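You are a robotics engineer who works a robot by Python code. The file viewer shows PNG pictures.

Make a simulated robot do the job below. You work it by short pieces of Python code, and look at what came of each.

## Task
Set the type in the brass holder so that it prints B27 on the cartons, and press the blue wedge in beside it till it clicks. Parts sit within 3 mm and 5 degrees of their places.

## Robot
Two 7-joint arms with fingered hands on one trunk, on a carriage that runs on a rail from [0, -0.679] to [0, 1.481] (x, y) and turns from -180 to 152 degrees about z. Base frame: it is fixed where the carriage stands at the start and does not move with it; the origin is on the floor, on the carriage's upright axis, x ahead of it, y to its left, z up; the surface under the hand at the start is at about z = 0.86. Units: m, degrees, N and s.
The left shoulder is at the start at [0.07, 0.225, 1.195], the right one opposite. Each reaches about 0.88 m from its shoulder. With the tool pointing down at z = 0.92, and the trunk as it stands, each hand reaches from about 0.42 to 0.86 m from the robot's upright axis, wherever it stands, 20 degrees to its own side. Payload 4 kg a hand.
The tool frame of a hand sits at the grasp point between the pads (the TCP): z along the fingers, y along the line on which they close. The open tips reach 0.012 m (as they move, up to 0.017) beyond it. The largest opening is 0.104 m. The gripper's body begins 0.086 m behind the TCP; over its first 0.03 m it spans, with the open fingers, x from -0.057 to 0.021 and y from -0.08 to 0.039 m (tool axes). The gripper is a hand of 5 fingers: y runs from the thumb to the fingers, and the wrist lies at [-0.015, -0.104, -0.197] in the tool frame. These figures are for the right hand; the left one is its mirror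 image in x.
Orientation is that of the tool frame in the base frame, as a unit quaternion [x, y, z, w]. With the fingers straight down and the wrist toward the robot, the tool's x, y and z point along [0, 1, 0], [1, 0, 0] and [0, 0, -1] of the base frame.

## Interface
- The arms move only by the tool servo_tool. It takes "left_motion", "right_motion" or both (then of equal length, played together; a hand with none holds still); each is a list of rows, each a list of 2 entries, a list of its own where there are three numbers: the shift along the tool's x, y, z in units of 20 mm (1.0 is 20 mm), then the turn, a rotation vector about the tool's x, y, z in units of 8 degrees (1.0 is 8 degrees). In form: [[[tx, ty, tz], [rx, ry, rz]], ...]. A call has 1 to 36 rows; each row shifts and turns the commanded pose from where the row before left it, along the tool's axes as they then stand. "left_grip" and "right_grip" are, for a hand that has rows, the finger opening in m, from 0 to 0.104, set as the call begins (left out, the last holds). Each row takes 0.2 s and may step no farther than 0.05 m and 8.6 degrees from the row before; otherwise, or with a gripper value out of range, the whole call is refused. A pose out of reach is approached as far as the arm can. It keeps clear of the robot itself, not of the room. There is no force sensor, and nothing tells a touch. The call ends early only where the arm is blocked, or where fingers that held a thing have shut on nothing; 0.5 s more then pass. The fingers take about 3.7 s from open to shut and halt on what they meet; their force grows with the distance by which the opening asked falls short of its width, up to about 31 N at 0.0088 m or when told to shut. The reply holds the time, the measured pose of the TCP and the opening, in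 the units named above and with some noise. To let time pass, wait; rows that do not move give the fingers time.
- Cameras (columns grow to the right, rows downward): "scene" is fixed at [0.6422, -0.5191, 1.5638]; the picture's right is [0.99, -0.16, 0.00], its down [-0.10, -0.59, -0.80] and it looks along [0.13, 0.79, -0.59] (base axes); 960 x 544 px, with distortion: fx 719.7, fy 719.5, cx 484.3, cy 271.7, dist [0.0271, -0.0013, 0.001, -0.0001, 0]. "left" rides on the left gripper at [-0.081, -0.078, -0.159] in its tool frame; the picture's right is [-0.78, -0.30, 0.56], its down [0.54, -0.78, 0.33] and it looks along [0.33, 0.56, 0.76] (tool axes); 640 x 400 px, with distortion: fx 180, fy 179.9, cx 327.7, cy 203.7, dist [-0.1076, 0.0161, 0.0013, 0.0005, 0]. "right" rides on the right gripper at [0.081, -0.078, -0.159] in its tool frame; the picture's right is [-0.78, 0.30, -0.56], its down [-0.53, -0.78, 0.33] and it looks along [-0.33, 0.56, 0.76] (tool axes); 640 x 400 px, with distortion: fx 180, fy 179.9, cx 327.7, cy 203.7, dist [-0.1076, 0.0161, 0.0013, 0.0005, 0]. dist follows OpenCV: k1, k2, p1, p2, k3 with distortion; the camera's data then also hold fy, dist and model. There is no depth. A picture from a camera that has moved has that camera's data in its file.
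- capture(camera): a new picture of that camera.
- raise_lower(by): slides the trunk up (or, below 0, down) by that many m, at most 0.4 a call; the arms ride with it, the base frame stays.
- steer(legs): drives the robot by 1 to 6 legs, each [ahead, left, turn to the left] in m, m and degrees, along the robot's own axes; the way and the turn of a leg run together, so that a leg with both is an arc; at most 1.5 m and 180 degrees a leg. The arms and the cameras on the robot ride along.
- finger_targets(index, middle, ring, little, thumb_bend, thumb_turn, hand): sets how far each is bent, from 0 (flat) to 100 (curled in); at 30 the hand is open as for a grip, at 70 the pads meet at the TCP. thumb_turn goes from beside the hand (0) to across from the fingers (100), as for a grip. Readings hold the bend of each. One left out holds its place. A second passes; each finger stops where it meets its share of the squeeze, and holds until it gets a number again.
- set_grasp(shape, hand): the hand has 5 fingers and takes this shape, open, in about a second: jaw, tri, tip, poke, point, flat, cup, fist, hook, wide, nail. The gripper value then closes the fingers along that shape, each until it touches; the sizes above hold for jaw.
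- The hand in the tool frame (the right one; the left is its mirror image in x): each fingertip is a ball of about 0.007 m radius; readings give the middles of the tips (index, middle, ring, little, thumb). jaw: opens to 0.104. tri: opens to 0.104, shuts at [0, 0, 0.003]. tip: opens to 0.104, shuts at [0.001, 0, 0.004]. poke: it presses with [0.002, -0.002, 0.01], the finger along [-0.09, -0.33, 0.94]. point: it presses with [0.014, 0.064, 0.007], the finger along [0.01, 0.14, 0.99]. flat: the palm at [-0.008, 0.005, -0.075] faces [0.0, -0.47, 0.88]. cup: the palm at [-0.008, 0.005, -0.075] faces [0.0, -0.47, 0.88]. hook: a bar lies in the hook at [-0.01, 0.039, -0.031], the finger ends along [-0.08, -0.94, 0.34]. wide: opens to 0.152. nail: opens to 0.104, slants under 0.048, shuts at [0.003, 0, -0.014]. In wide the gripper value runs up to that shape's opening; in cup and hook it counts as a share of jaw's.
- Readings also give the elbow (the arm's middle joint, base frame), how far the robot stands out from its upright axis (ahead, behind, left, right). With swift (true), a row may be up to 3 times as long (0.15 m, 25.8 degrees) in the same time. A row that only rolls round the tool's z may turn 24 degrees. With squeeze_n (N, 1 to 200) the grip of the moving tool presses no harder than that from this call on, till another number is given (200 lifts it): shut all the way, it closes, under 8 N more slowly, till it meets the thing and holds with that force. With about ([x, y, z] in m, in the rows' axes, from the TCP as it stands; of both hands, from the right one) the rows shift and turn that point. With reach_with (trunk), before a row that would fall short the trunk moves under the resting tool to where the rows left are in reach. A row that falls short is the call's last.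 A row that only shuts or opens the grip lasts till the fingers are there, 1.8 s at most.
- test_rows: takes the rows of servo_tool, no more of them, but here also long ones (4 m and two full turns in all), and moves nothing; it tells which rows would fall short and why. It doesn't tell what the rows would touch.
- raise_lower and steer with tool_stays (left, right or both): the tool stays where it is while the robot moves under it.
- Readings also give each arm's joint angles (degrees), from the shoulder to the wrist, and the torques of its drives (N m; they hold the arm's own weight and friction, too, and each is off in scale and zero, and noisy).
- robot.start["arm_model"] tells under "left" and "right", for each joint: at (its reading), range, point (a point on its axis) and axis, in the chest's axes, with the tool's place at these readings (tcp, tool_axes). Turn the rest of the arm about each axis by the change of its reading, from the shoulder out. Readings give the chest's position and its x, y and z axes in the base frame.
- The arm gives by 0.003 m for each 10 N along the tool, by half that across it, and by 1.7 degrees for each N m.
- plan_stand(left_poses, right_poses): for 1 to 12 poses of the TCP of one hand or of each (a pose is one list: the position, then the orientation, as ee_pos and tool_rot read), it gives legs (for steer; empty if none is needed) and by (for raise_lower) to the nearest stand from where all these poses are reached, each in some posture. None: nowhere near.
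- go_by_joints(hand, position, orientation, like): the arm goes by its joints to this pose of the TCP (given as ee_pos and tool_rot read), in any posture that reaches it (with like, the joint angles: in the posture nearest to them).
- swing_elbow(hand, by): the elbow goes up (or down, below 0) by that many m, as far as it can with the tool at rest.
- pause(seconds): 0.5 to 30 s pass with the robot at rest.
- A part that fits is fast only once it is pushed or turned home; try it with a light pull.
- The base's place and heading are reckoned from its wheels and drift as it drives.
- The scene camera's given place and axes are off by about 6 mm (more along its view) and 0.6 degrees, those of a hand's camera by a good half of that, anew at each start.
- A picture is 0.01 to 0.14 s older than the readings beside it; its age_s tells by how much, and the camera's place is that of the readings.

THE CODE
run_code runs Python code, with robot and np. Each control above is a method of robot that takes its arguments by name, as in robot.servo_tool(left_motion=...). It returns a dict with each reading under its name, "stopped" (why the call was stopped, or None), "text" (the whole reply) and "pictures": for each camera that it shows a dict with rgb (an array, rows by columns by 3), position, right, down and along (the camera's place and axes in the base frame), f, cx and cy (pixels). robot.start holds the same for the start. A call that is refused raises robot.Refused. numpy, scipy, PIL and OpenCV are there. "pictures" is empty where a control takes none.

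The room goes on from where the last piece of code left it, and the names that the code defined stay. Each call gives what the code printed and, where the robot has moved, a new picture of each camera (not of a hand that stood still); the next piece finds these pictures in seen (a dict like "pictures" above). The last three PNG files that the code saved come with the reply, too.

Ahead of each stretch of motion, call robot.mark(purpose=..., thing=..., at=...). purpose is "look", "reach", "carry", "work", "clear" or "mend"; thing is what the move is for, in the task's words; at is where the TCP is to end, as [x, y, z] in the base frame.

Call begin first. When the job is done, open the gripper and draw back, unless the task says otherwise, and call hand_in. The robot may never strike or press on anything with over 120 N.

Request:
begin()

```text
The code runs in /workdir/runs/start0.
time_s: 0.0
left_ee_pos: [0.4544, 0.4265, 1.1836]
left_tool_rot: [0.707, 0.707, 0.0, 0.0]
left_opening: 0.1035
left_shape: jaw
left_bend: [30.0, 30.0, 30.0, 30.0, 30.0, 97.0]
left_fingertips: [[-0.0058, 0.0576, 0.0025], [0.0109, 0.0595, 0.0037], [0.0278, 0.0603, -0.0003], [0.0425, 0.0576, -0.0184], [-0.0001, -0.0586, 0.0019]]
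left_joint angles: [51.9, 77.1, -9.7, 112.9, 80.5, -99.8, 24.8]
left_joint torques: [8.22, 8.28, 4.92, -0.32, -0.27, 0.71, 0.06]
left_elbow: [0.1444, 0.5571, 1.1634]
right_ee_pos: [0.5826, -0.0662, 1.0976]
right_tool_rot: [0.707, 0.707, -0.001, 0.0]
right_opening: 0.1036
right_shape: jaw
right_bend: [30.0, 30.0, 30.0, 30.0, 30.0, 97.0]
right_fingertips: [[0.0066, 0.0576, 0.0031], [-0.0113, 0.0589, 0.004], [-0.0284, 0.0592, 0.0011], [-0.0433, 0.0571, -0.0188], [-0.0002, -0.0581, 0.0025]]
right_joint angles: [84.9, 26.9, -66.1, 102.6, -125.9, 98.7, -115.2]
right_joint torques: [18.3, 0.21, 7.43, -0.89, -0.66, -0.19, 0.09]
right_elbow: [0.3829, -0.3623, 1.1757]
trunk travel left (down, up): [-0.69, 0.25]
robot x, y, heading: [-0.0006, -0.0013, 0.0]
stands out: [0.659, 0.228, 1.701, 0.899]
chest position: [0.0011, 0.0, 1.1946]
chest axes: [[1.0, 0.0, 0.0], [0.0, 1.0, 0.0], [0.0, 0.0, 1.0]]
at 0 s; pictures: scene, right, left
```

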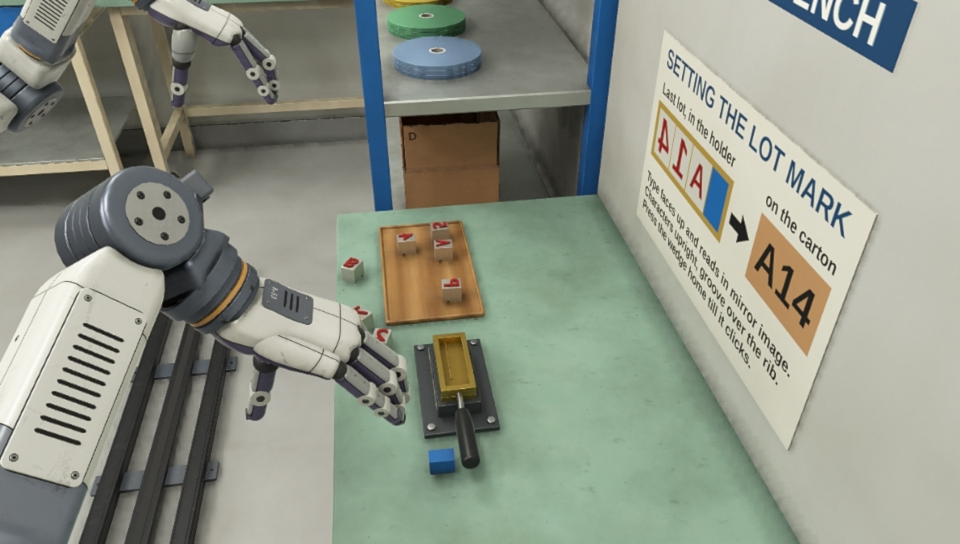

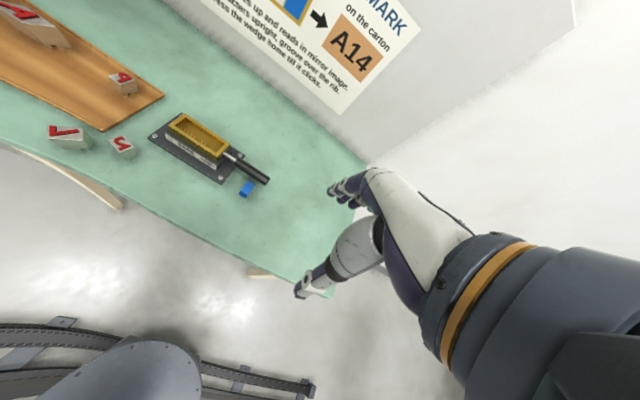

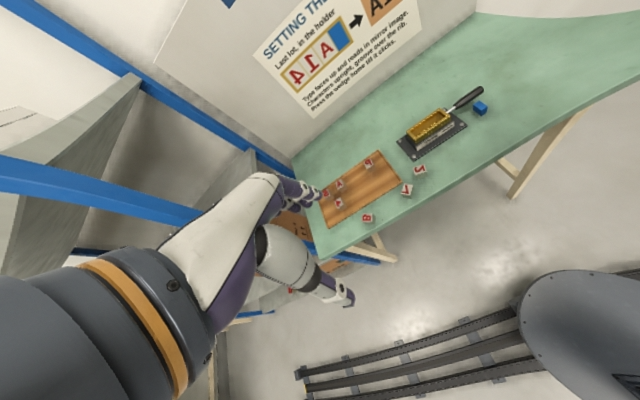

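```python
import cv2, json
from PIL import Image
st=robot.start
print(st.keys())
P=st['pictures']
for k,v in P.items():
    print(k,{a:(b if a!='rgb' else b.shape) for a,b in v.items()})
print(st['arm_model'])
def crop(p,box,s,name):
    im=Image.fromarray(p['rgb'] if isinstance(p,dict) else p).crop(box)
    im=im.resize((int(im.width*s),int(im.height*s)),Image.BICUBIC); im.save(name)
crop(P['scene'],(330,200,520,360),6,'a.png')
crop(P['scene'],(390,320,530,490),6,'b.png')
crop(P['scene'],(630,20,890,460),3,'c.png')
```

```text
dict_keys(['stopped', 'text', 'time_s', 'left_ee_pos', 'left_tool_rot', 'left_opening', 'left_shape', 'left_bend', 'left_fingertips', 'left_joint angles', 'left_joint torques', 'left_elbow', 'right_ee_pos', 'right_tool_rot', 'right_opening', 'right_shape', 'right_bend', 'right_fingertips', 'right_joint angles', 'right_joint torques', 'right_elbow', 'trunk travel left (down, up)', 'robot x, y, heading', 'stands out', 'chest position', 'chest axes', 'pictures', 'arm_model'])
scene {'position': array([ 0.6422, -0.5191,  1.5638]), 'right': array([ 0.9865, -0.1639,  0.    ]), 'down': array([-0.0973, -0.5854, -0.8049]), 'along': array([ 0.1319,  0.794 , -0.5934]), 'f': 719.7, 'cx': 484.3, 'cy': 271.7, 'fy': 719.5, 'dist': array([ 0.0271, -0.0013,  0.001 , -0.0001,  0.    ]), 'model': 'radial', 'age_s': 0.054, 'rgb': (544, 960, 3)}
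right {'position': array([0.505 , 0.0157, 1.2572]), 'right': array([ 0.2965, -0.7761,  0.5566]), 'down': array([-0.7765, -0.5352, -0.3326]), 'along': array([ 0.556 , -0.3336, -0.7613]), 'f': 180.0, 'cx': 327.7, 'cy': 203.7, 'fy': 179.9, 'dist': array([-0.1076,  0.0161,  0.0013,  0.0005,  0.    ]), 'model': 'radial', 'age_s': 0.04, 'rgb': (400, 640, 3)}
left {'position': array([0.3765, 0.3437, 1.3419]), 'right': array([-0.2958, -0.777 , -0.5557]), 'down': array([-0.7774,  0.5339, -0.3326]), 'along': array([ 0.5551,  0.3336, -0.762 ]), 'f': 180.0, 'cx': 327.7, 'cy': 203.7, 'fy': 179.9, 'dist': array([-0.1076,  0.0161,  0.0013,  0.0005,  0.    ]), 'model': 'radial', 'age_s': 0.03, 'rgb': (400, 640, 3)}
{'left': {'at': [51.87, 77.1, -9.7, 112.85, 80.51, -99.84, 24.78], 'range': [[-66.0, 170.0], [-23.0, 147.0], [-147.0, 147.0], [2.0, 144.0], [-164.0, 164.0], [-115.0, 115.0], [-172.0, 172.0]], 'point': [[0.07, 0.155, 0.0], [0.07, 0.225, 0.0], [0.0879, 0.3244, -0.0141], [0.1444, 0.5557, -0.0334], [0.2161, 0.531, 0.0384], [0.3492, 0.4411, 0.1852], [0.3822, 0.4411, 0.1413]], 'axis': [[0.0, -1.0, 0.0], [0.6174, 0.0, 0.7866], [-0.1756, -0.9748, 0.1378], [0.6518, -0.2201, -0.7258], [-0.6117, 0.4133, -0.6746], [-0.3347, -0.9078, -0.2526], [-0.6017, -0.0004, 0.7987]], 'slides': [False, False, False, False, False, False, False], 'tcp': [0.4536, 0.4262, -0.0121], 'tool_axes': [[0.0, 1.0, 0.0005], [1.0, 0.0, -0.0001], [-0.0001, 0.0005, -1.0]]}, 'right': {'at': [84.86, 26.91, -66.14, 102.58, -125.87, 98.75, -115.16], 'range': [[-66.0, 170.0], [-23.0, 147.0], [-147.0, 147.0], [2.0, 144.0], [-164.0, 164.0], [-115.0, 115.0], [-172.0, 172.0]], 'point': [[0.07, -0.155, 0.0], [0.07, -0.225, 0.0], [0.1606, -0.2712, -0.0082], [0.3809, -0.3626, -0.0199], [0.4252, -0.2762, 0.0185], [0.4784, -0.0816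, 0.1], [0.5115, -0.0816, 0.0561]], 'axis': [[0.0, -1.0, 0.0], [-0.0896, 0.0, -0.996], [0.8882, -0.4525, -0.0799], [-0.1003, -0.3607, 0.9273], [0.2443, 0.8945, 0.3744], [-0.7227, 0.4253, -0.5447], [0.6019, -0.0001, -0.7986]], 'slides': [False, False, False, False, False, False, False], 'tcp': [0.5828, -0.0666, -0.0973], 'tool_axes': [[0.0001, 1.0, 0.0], [1.0, -0.0001, 0.0001], [0.0001, 0.0, -1.0]]}}
at 0 s; pictures: a.png, b.png, c.png
```

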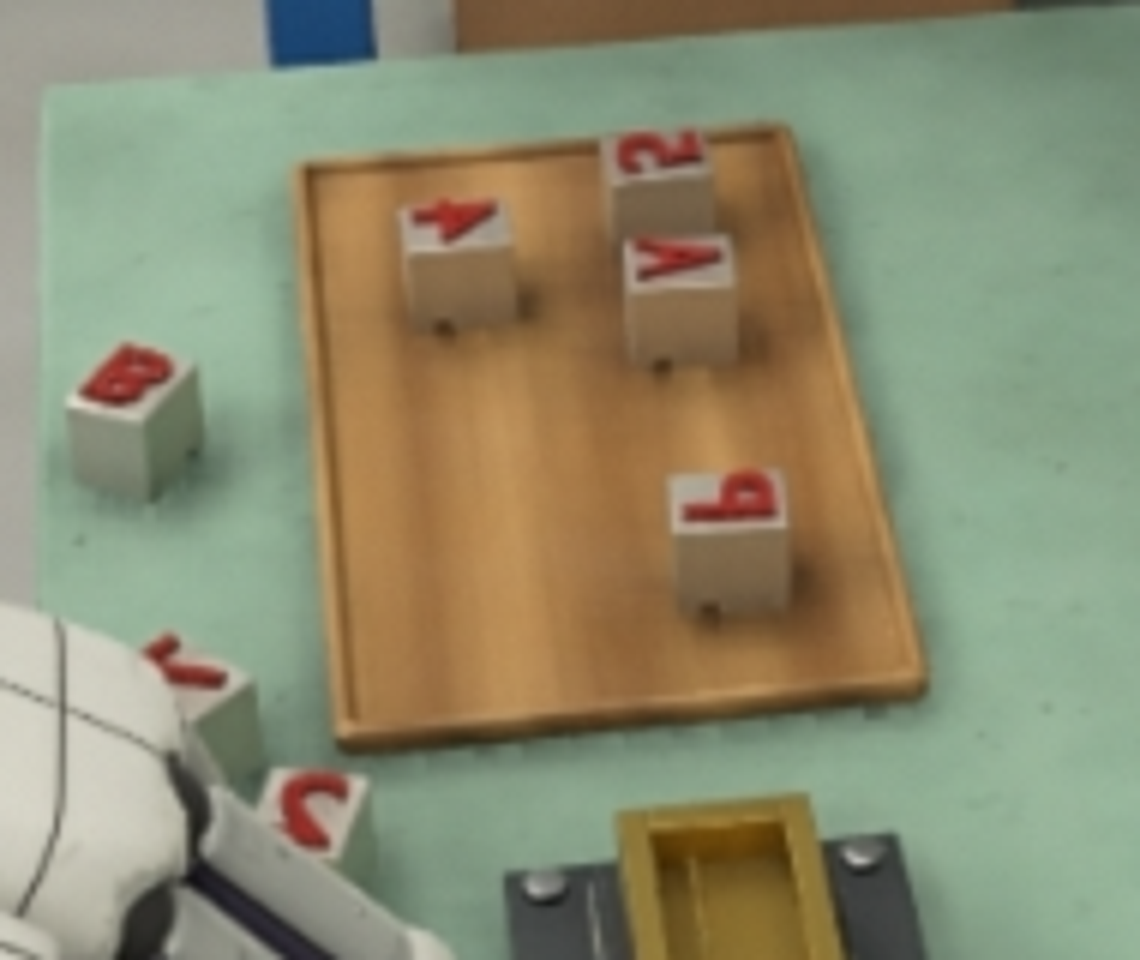

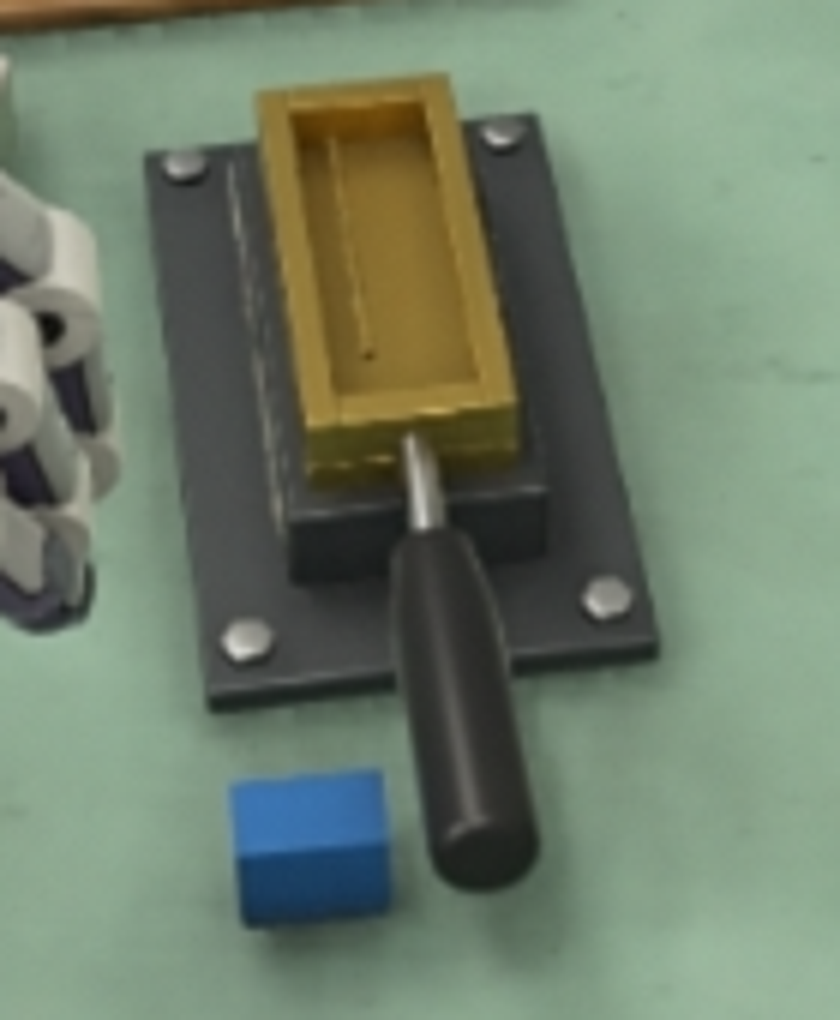

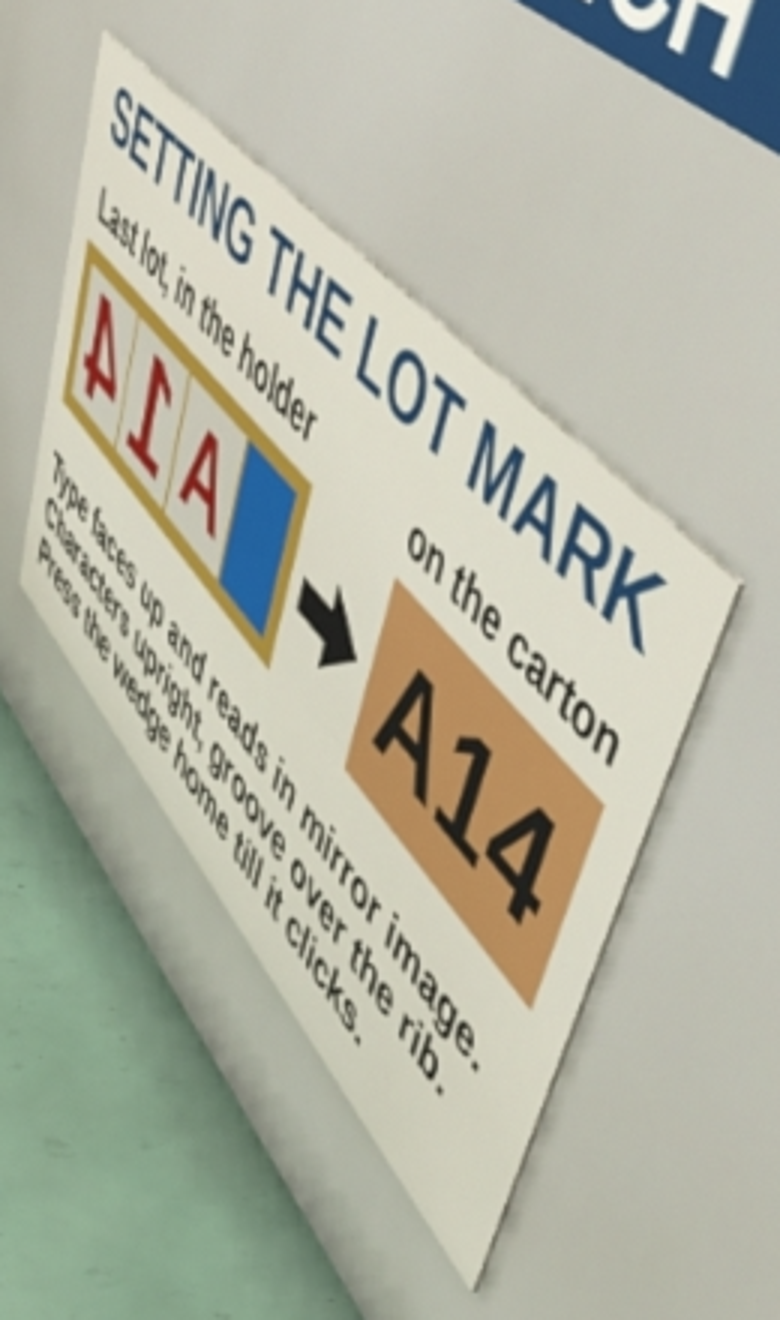

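```python
from scipy.spatial.transform import Rotation as Rot
from scipy.optimize import least_squares
def K(p): return np.array([[p['f'],0,p['cx']],[0,p['fy'],p['cy']],[0,0,1]])
def RM(p):
    R=np.array([p['right'],p['down'],p['along']]); u,s,v=np.linalg.svd(R); return u@v
def proj(p,X):
    X=np.asarray(X,float); sh=X.shape[:-1]
    c=(X.reshape(-1,3)-p['position'])@RM(p).T
    x=c[:,0]/c[:,2]; y=c[:,1]/c[:,2]; r2=x*x+y*y
    k1,k2,p1,p2,k3=p['dist']
    d=1+k1*r2+k2*r2**2+k3*r2**3
    xd=x*d+2*p1*x*y+p2*(r2+2*x*x); yd=y*d+p1*(r2+2*y*y)+2*p2*x*y
    return np.stack([p['f']*xd+p['cx'],p['fy']*yd+p['cy']],-1).reshape(*sh,2)
def ray(p,uv):
    n=cv2.undistortPointsIter(np.array(uv,float).reshape(1,1,2),K(p),np.array(p['dist']),None,None,(3,200,1e-10))[0,0]
    d=RM(p).T@np.array([n[0],n[1],1]); return d/np.linalg.norm(d)
def hit(p,uv,z):
    d=ray(p,uv); return p['position']+d*(z-p['position'][2])/d[2]
def tri(obs):
    A=np.zeros((3,3));b=np.zeros(3)
    for p,uv in obs:
        d=ray(p,uv);M=np.eye(3)-np.outer(d,d);A+=M;b+=M@p['position']
    X=np.linalg.solve(A,b)
    return X,[np.round(proj(p,X)-uv,1) for p,uv in obs]
def cap(c,n=8):
    ims=[]
    for i in range(n):
        r=robot.capture(camera=c); p=r['pictures'][c]; ims.append(p)
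    q=dict(ims[-1]); q['rgb']=np.clip(np.mean([i['rgb'].astype(float) for i in ims],0)+.5,0,255).astype(np.uint8)
    for k in ['position','right','down','along']: q[k]=np.mean([i[k] for i in ims],0)
    return q
def ortho(p,x0,x1,y0,y1,z,res=0.0003):
    xs=np.arange(x1,x0,-res); ys=np.arange(y1,y0,-res)
    X,Y=np.meshgrid(xs,ys,indexing='ij')
    uv=proj(p,np.stack([X,Y,np.full_like(X,z)],-1)).astype(np.float32)
    return cv2.remap(p['rgb'],uv[...,0],uv[...,1],cv2.INTER_CUBIC)
S0=cap('scene');R0=cap('right');L0=cap('left')
print(robot.capture(camera='scene')['text'])
crop(R0,(0,0,290,210),4,'a.png')
crop(L0,(300,80,500,240),6,'b.png')
for uv in [(352,280),(425,438),(500,429),(430,474),(455,472),(386,324),(484,315),(338,215)]: print(uv,hit(S0,uv,.86))
```

```text
taken
(352, 280) [0.58337977 0.43545493 0.86      ]
(425, 438) [0.66783449 0.08847003 0.86      ]
(500, 429) [0.76315852 0.08738672 0.86      ]
(430, 474) [0.66835513 0.03281341 0.86      ]
(455, 472) [0.69808885 0.0307753  0.86      ]
(386, 324) [0.63164357 0.31644427 0.86      ]
(484, 315) [0.77997578 0.31301198 0.86      ]
(338, 215) [0.5615719  0.64065862 0.86      ]
at 0 s; pictures: a.png, b.png
```

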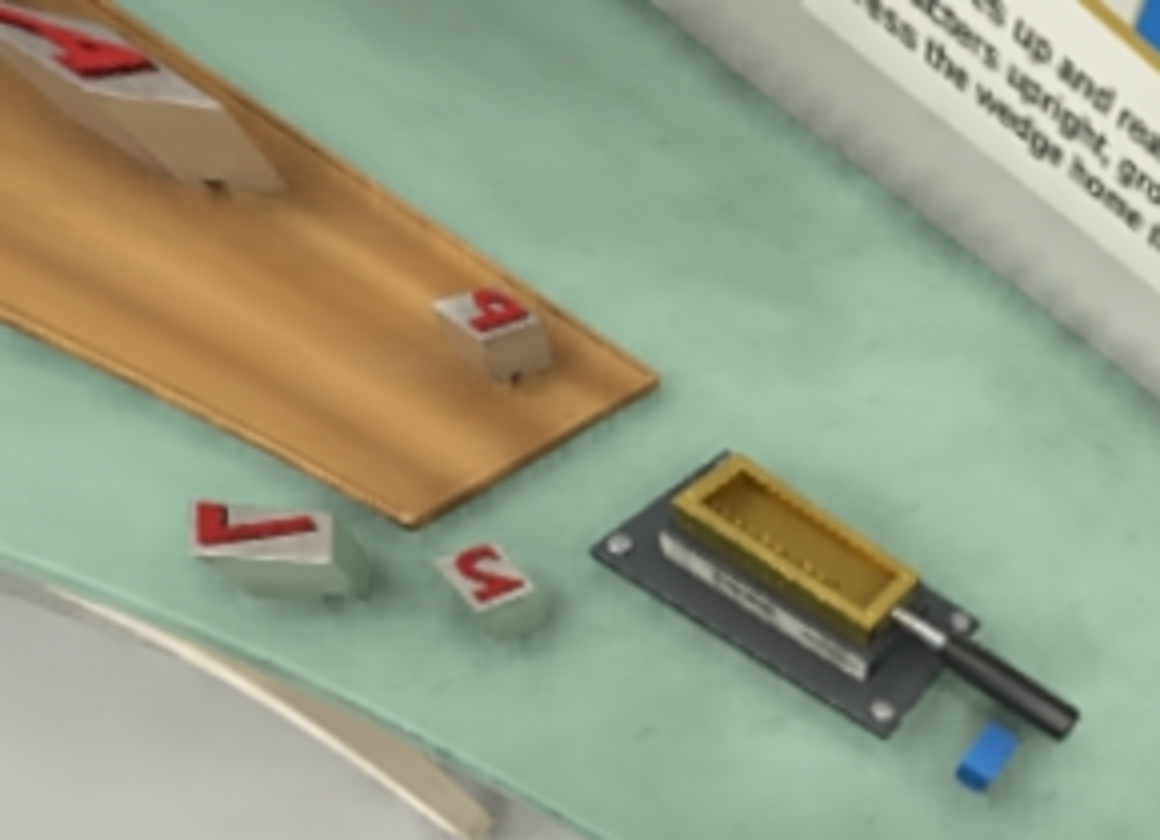

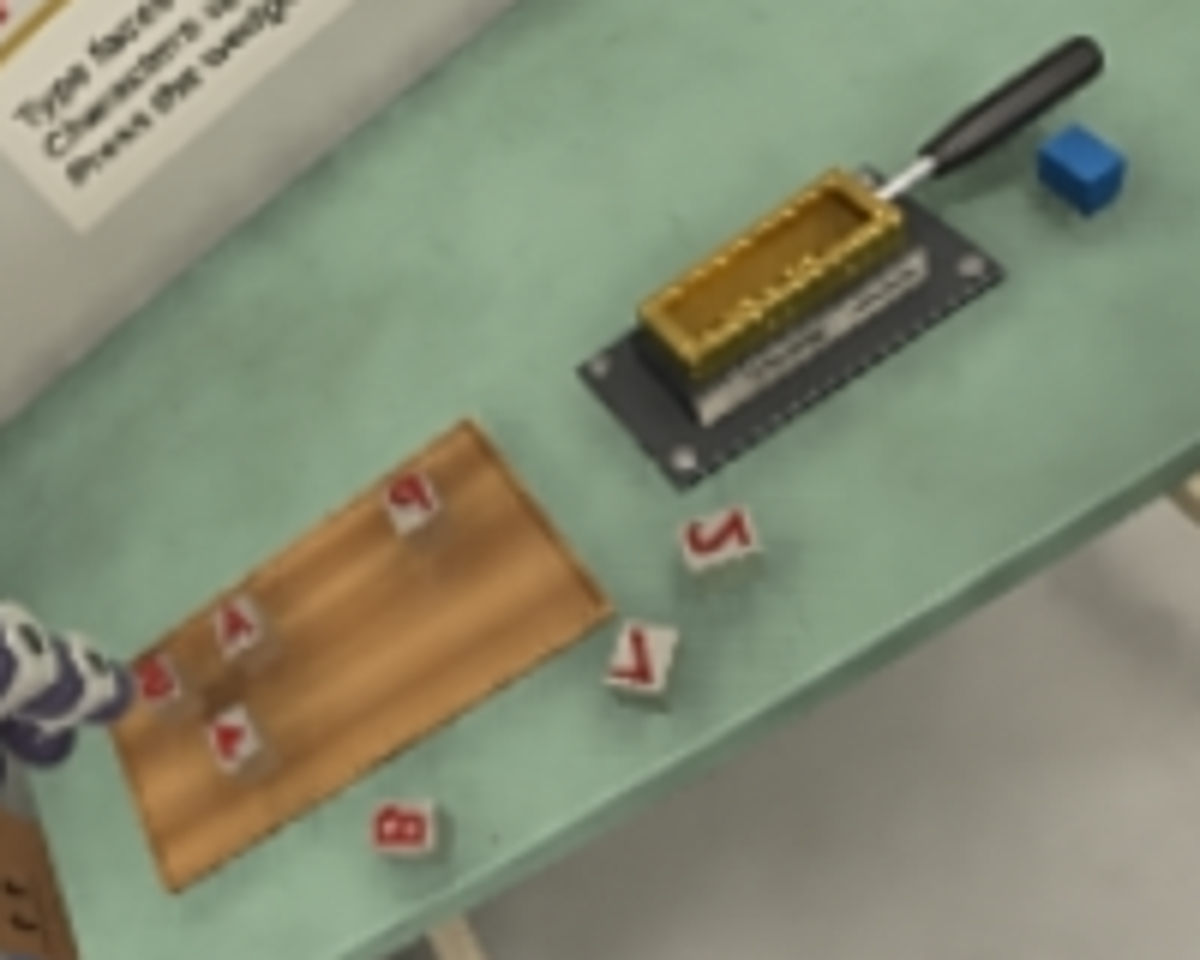

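```python
def grid(im,x0,x1,y0,y1,res,step=0.02):
    im=im.copy()
    for x in np.arange(np.ceil(x0/step)*step,x1,step):
        r=int(round((x1-x)/res)); cv2.line(im,(0,r),(10,r),(0,0,0),1); cv2.putText(im,'%.3f'%x,(10,r+4),0,.35,(0,0,0),1)
    for y in np.arange(np.ceil(y0/step)*step,y1,step):
        c=int(round((y1-y)/res)); cv2.line(im,(c,0),(c,10),(0,0,0),1); cv2.putText(im,'%.3f'%y,(c-15,22),0,.35,(0,0,0),1)
    return im
a=(.55,.80,0.0,.60)
ims=[grid(ortho(p,*a,.888,.0004),*a,.0004) for p in (S0,R0,L0)]
for n,i in zip('abc',ims): Image.fromarray(i).save(n+'.png')
```

```text
at 0 s; pictures: a.png, b.png, c.png
```

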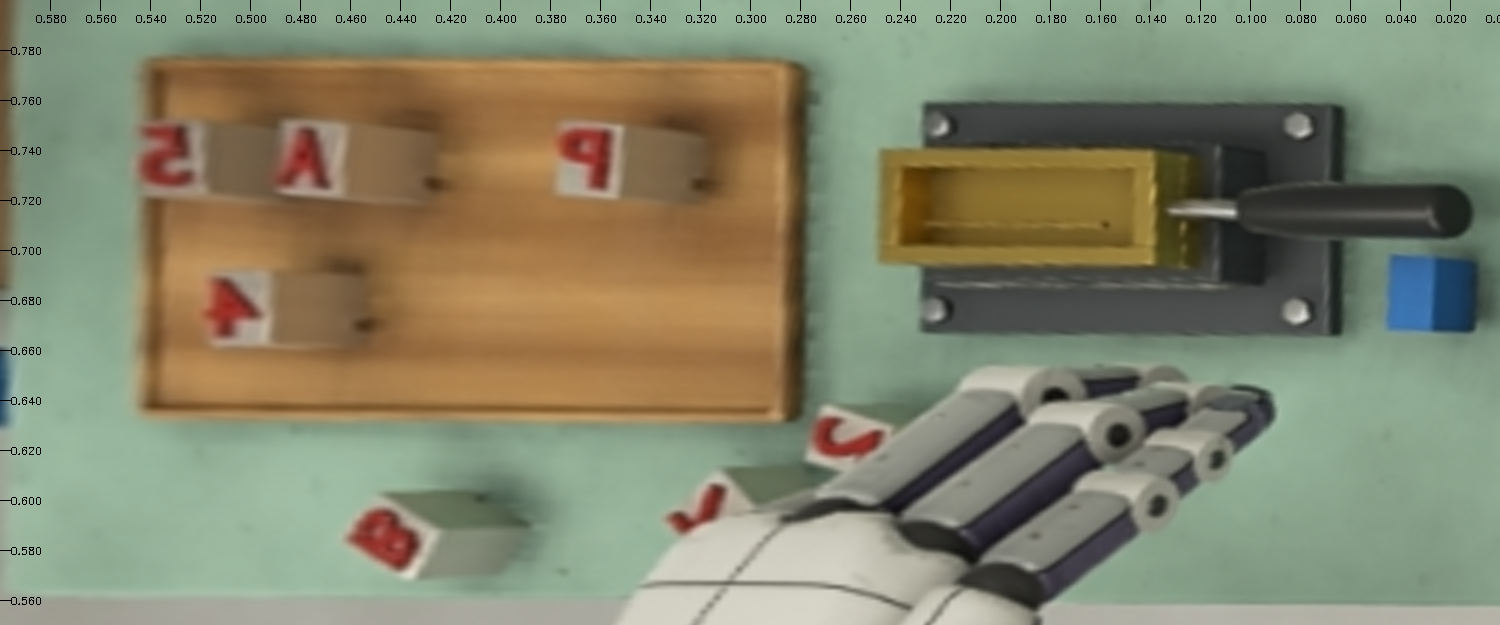

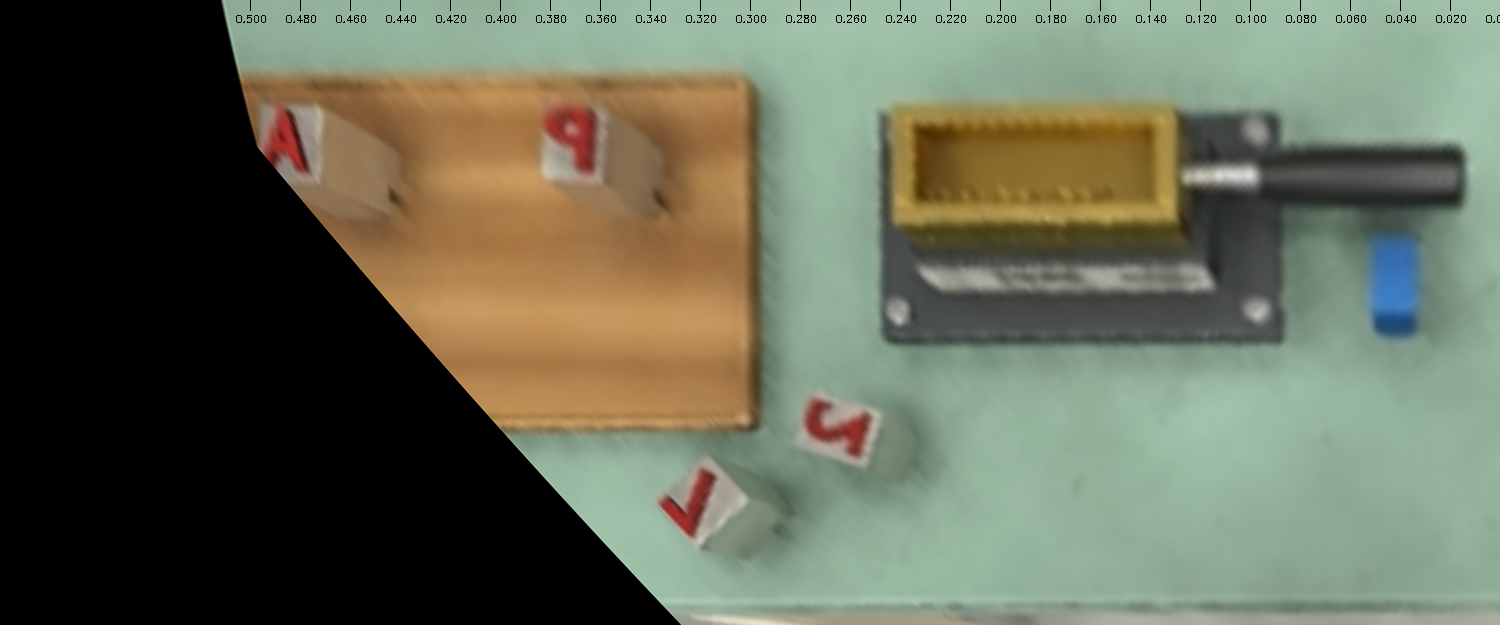

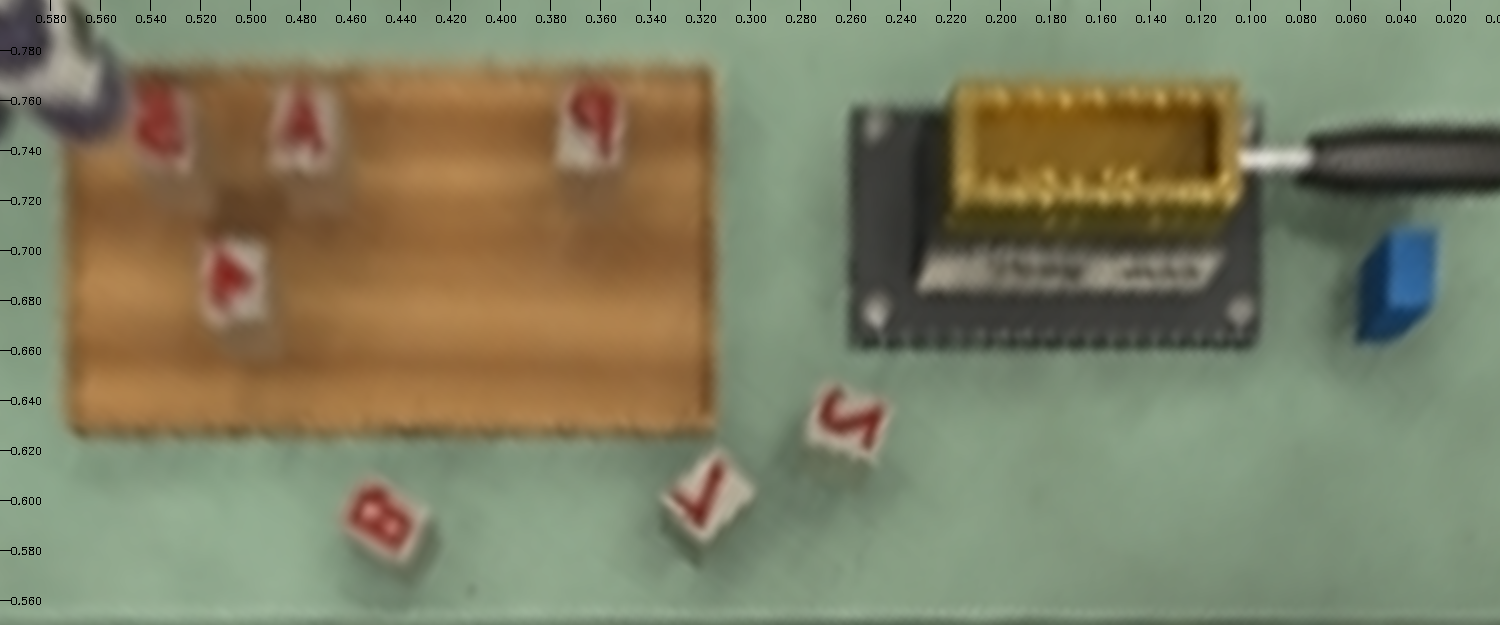

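```python
def zoom(p,box,s,name=None,segs=None,pts=None,gam=1.0,tick=10):
    x0,y0,x1,y1=[int(b) for b in box]
    M=np.array([[s,0,-x0*s],[0,s,-y0*s]],float)
    im=cv2.warpAffine(p['rgb'],M,(int((x1-x0)*s),int((y1-y0)*s)),flags=cv2.INTER_CUBIC)
    if gam!=1: im=(255*(im/255.)**gam).astype(np.uint8)
    for x in range(-(-x0//tick)*tick,x1,tick):
        c=int((x-x0)*s); cv2.line(im,(c,0),(c,8),(255,255,0),1); cv2.putText(im,str(x),(c-12,20),0,.4,(255,255,0),1)
    for y in range(-(-y0//tick)*tick,y1,tick):
        c=int((y-y0)*s); cv2.line(im,(0,c),(8,c),(255,255,0),1); cv2.putText(im,str(y),(10,c+4),0,.4,(255,255,0),1)
    for a,b in (segs or []):
        t=np.linspace(0,1,12)[:,None]; uv=(proj(p,np.array(a)*(1-t)+np.array(b)*t)-[x0,y0])*s
        cv2.polylines(im,[np.round(uv*16).astype(np.int32)],False,(0,255,255),1,cv2.LINE_AA,4)
    for X in (pts if pts is not None else []):
        uv=((proj(p,X) if len(X)==3 else np.array(X))-[x0,y0])*s
        cv2.circle(im,(int(uv[0]),int(uv[1])),2,(255,0,255),-1)
    if name: Image.fromarray(im).save(name)
    return im
zoom(R0,(140,105,280,205),10,'a.png');zoom(L0,(390,80,495,170),12,'b.png');zoom(S0,(410,325,505,445),11,'c.png');
```

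```text
at 0 s; pictures: a.png, b.png, c.png
```

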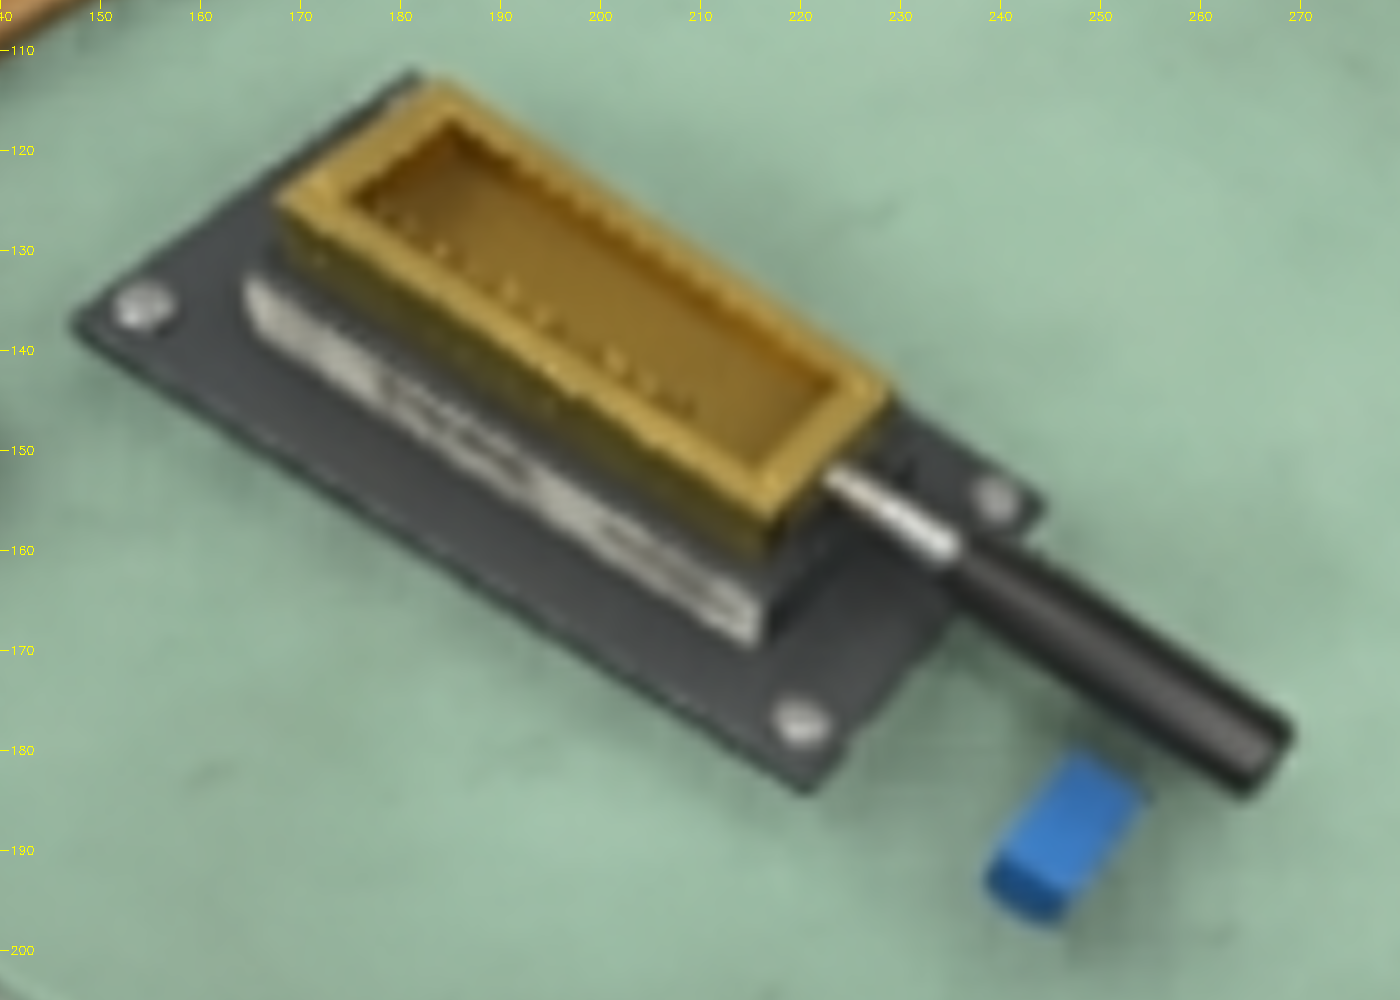

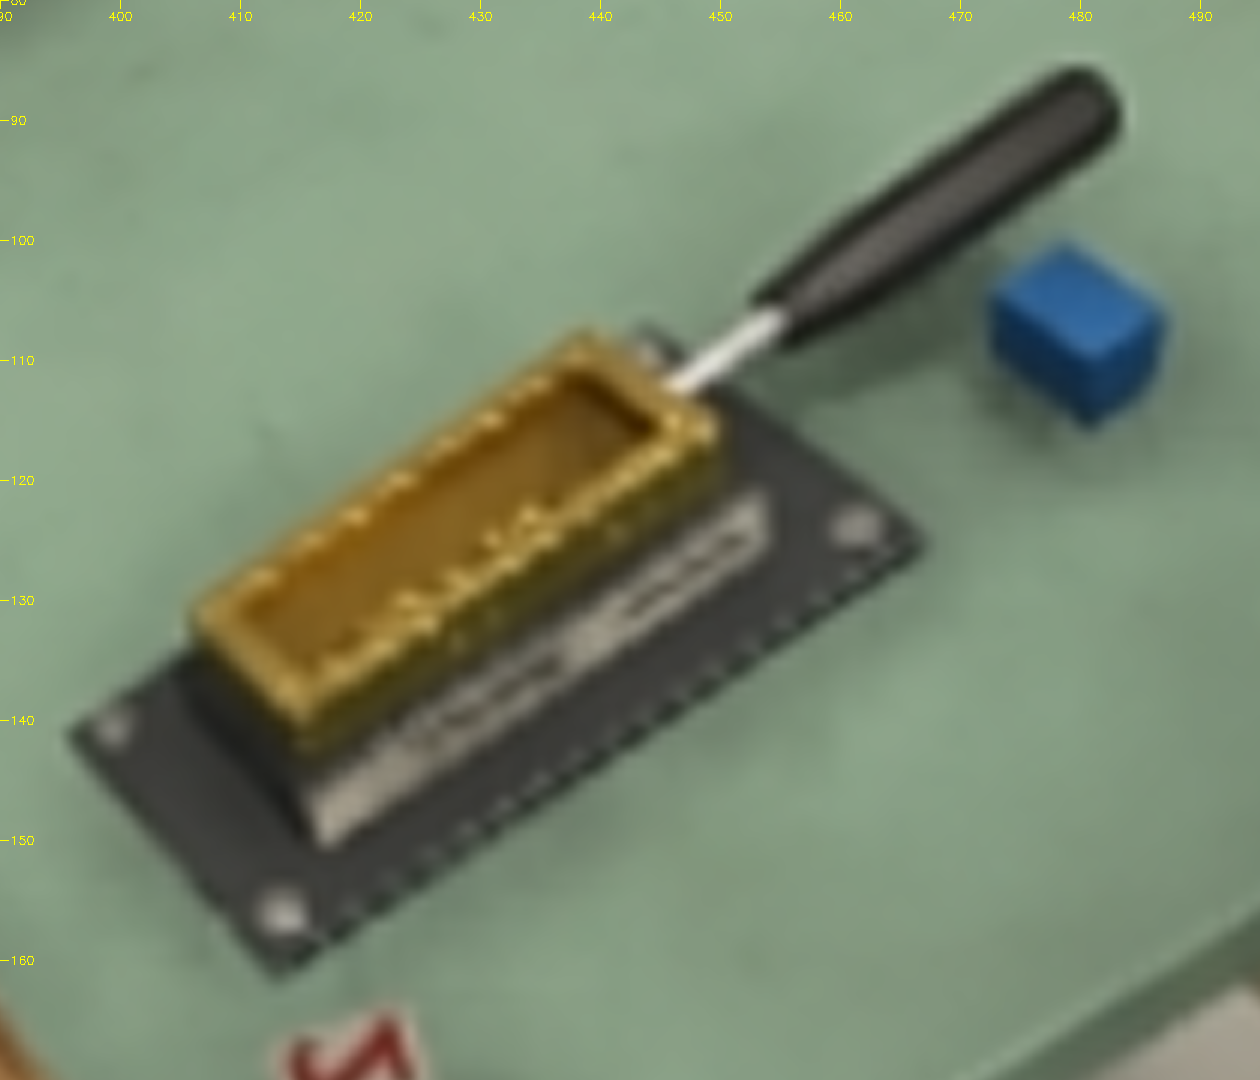

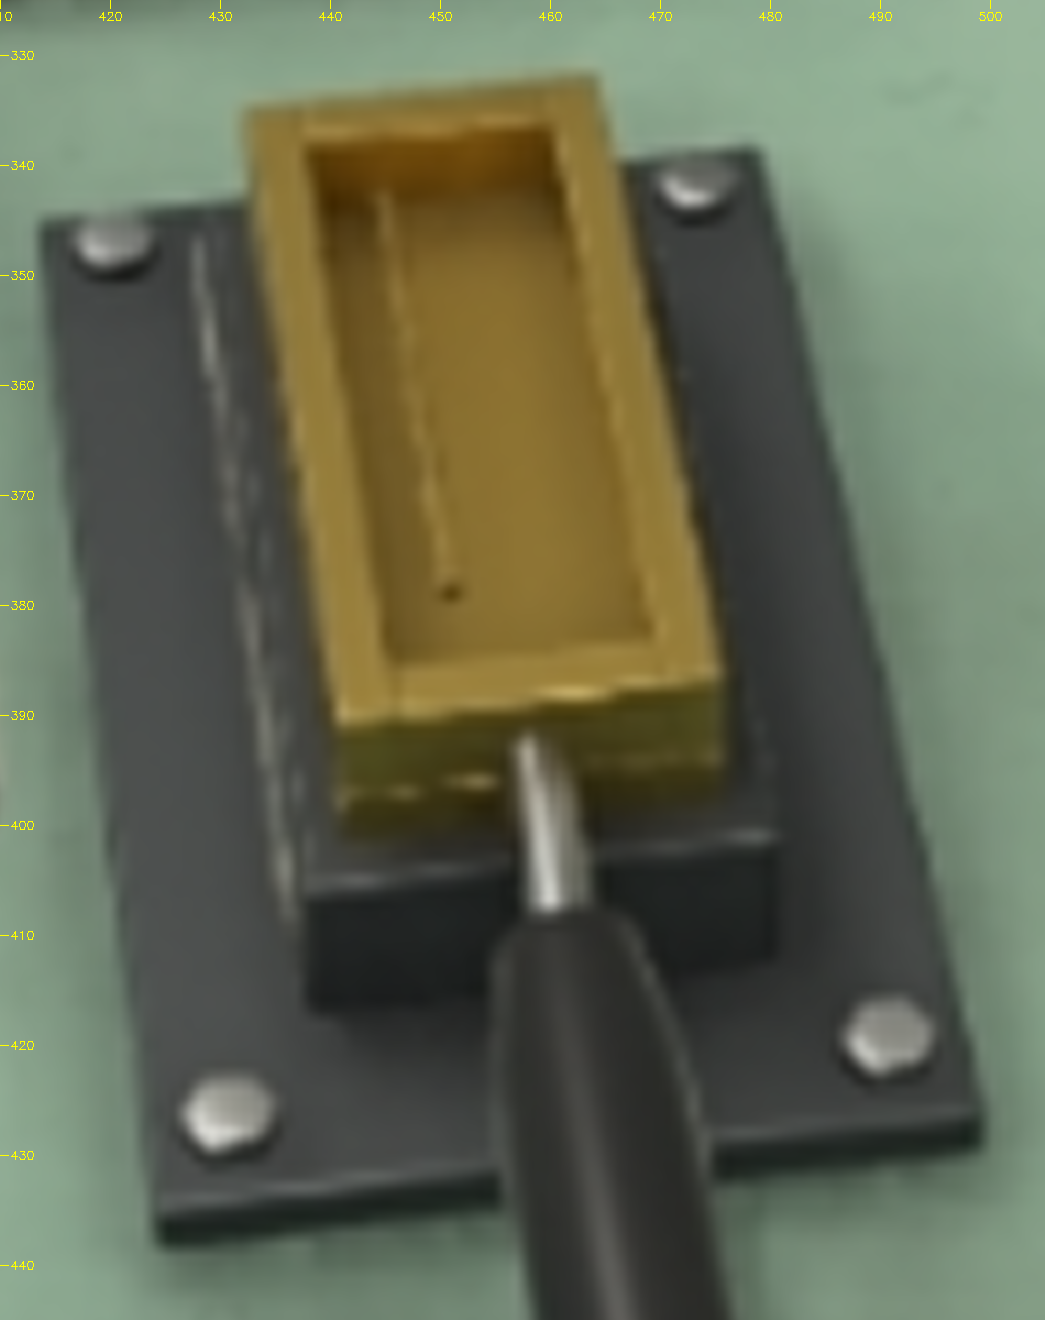

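```python
def Z(o,s): return lambda x,y:(o[0]+x/s,o[1]+y/s)
r=Z((140,105),10);l=Z((390,80),12);s=Z((410,325),11);sb=Z((390-.42,320-.42),6)
# names: x sign, y sign
O={'ho-+':dict(S=s(244,106),R=r(274,200),L=l(300,718)),
'ho++':dict(S=s(597,72),R=r(441,75),L=l(188,617)),
'ho+-':dict(S=s(724,680),R=r(897,388),L=l(585,327)),
'ho--':dict(S=s(335,728),R=r(768,520),L=l(724,427)),
'hi-+':dict(S=s(303,143),R=r(349,200)),
'hi++':dict(S=s(553,124),R=r(452,118)),
'hi+-':dict(S=s(656,640),R=r(841,383),L=l(576,370)),
'hi--':dict(S=s(388,665),R=r(756,470),L=l(658,428)),
'pl-+':dict(S=s(38,221),R=r(68,324),L=l(277,980)),
'pl++':dict(S=s(762,146),R=r(414,67),L=l(64,735)),
'pl+-':dict(S=s(985,1110),R=r(1050,505),L=l(648,320)),
'pl--':dict(S=s(155,1213),R=r(810,795),L=l(930,540)),
'sc-+':dict(S=s(114,240),R=r(144,304),L=l(283,912)),
'sc++':dict(S=s(698,182),L=l(113,728)),
'sc+-':dict(S=s(888,1030),R=r(996,498)),
'sc--':dict(S=s(229,1108),R=r(801,721),L=l(857,526)),
'w-+':dict(S=sb(231,782),R=r(997,850),L=l(1092,358)),
'w++':dict(S=sb(382,768),R=r(1079,745),L=l(988,297)),
'w+-':dict(S=sb(388,836),R=r(1152,793),L=l(1066,241)),
'w--':dict(S=sb(237,851),R=r(1070,897),L=l(1170,310)),
}
C=dict(S=S0,R=R0,L=L0)
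np.set_printoptions(precision=4,suppress=True,linewidth=150)
for k,o in O.items(): print(k,*tri([(C[c],uv) for c,uv in o.items()]))
zoom(R0,(40,110,150,170),12,'a.png');zoom(L0,(350,150,440,232),13,'b.png');zoom(S0,(335,250,405,355),12,'c.png');
```

```text
ho-+ [0.6955 0.2243 0.9142] [array([ 1.4, -2.5]), array([0.9, 0.7]), array([0.8, 0.8])]
ho++ [0.74   0.2258 0.9129] [array([ 1.4, -2.9]), array([0.7, 1. ]), array([0.7, 0.7])]
ho+- [0.74   0.1192 0.9136] [array([ 2. , -3.6]), array([1.1, 0.7]), array([1. , 1.2])]
ho-- [0.6955 0.1185 0.9139] [array([ 2.2, -3.5]), array([0.8, 1.3]), array([0.8, 0.9])]
hi-+ [0.7015 0.215  0.9146] [array([ 1.1, -2.1]), array([0.2, 1.7])]
hi++ [0.7329 0.2188 0.9099] [array([ 1. , -2.1]), array([0.2, 1.7])]
hi+- [0.7331 0.1276 0.9126] [array([ 1.8, -3.5]), array([1., 1.]), array([0.7, 1. ])]
hi-- [0.7034 0.1271 0.9145] [array([ 2.8, -3.8]), array([0.7, 0.9]), array([1.3, 1.1])]
pl-+ [0.6706 0.2563 0.8695] [array([ 1.7, -2.1]), array([0.2, 1. ]), array([0.6, 0.4])]
pl++ [0.7663 0.2564 0.8709] [array([ 1.8, -3.4]), array([0.7, 1. ]), array([0.9, 0.8])]
pl+- [0.765  0.0878 0.8725] [array([ 2. , -4.1]), array([1.3, 0.8]), array([0.8, 1.3])]
pl-- [0.67   0.0879 0.8708] [array([ 2.3, -3. ]), array([0.7, 1. ]), array([0.7, 0.8])]
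sc-+ [0.6804 0.2463 0.8753] [array([ 2.1, -2.9]), array([0.6, 1.1]), array([0.9, 0.7])]
sc++ [0.7565 0.246  0.8731] [array([ 2.1, -2.2]), array([1.2, 0.7])]
sc+- [0.7552 0.0995 0.8714] [array([ 1.5, -2.2]), array([-0.1,  1.5])]
sc-- [0.6803 0.0978 0.876 ] [array([ 2.8, -3.3]), array([0.5, 1.2]), array([0.8, 0.8])]
w-+ [0.6722 0.048  0.8914] [array([ 2.6, -3.8]), array([1. , 1.4]), array([0.6, 1. ])]
w++ [0.7026 0.0479 0.8901] [array([ 3., -4.]), array([0.6, 1.7]), array([0.5, 0.7])]
w+- [0.7014 0.0295 0.8922] [array([ 3.1, -4.1]), array([0.7, 1.7]), array([0.6, 0.9])]
w-- [0.6714 0.0306 0.8918] [array([ 2.6, -3.8]), array([1. , 1.5]), array([0.4, 1. ])]
at 0 s; pictures: a.png, b.png, c.png
```

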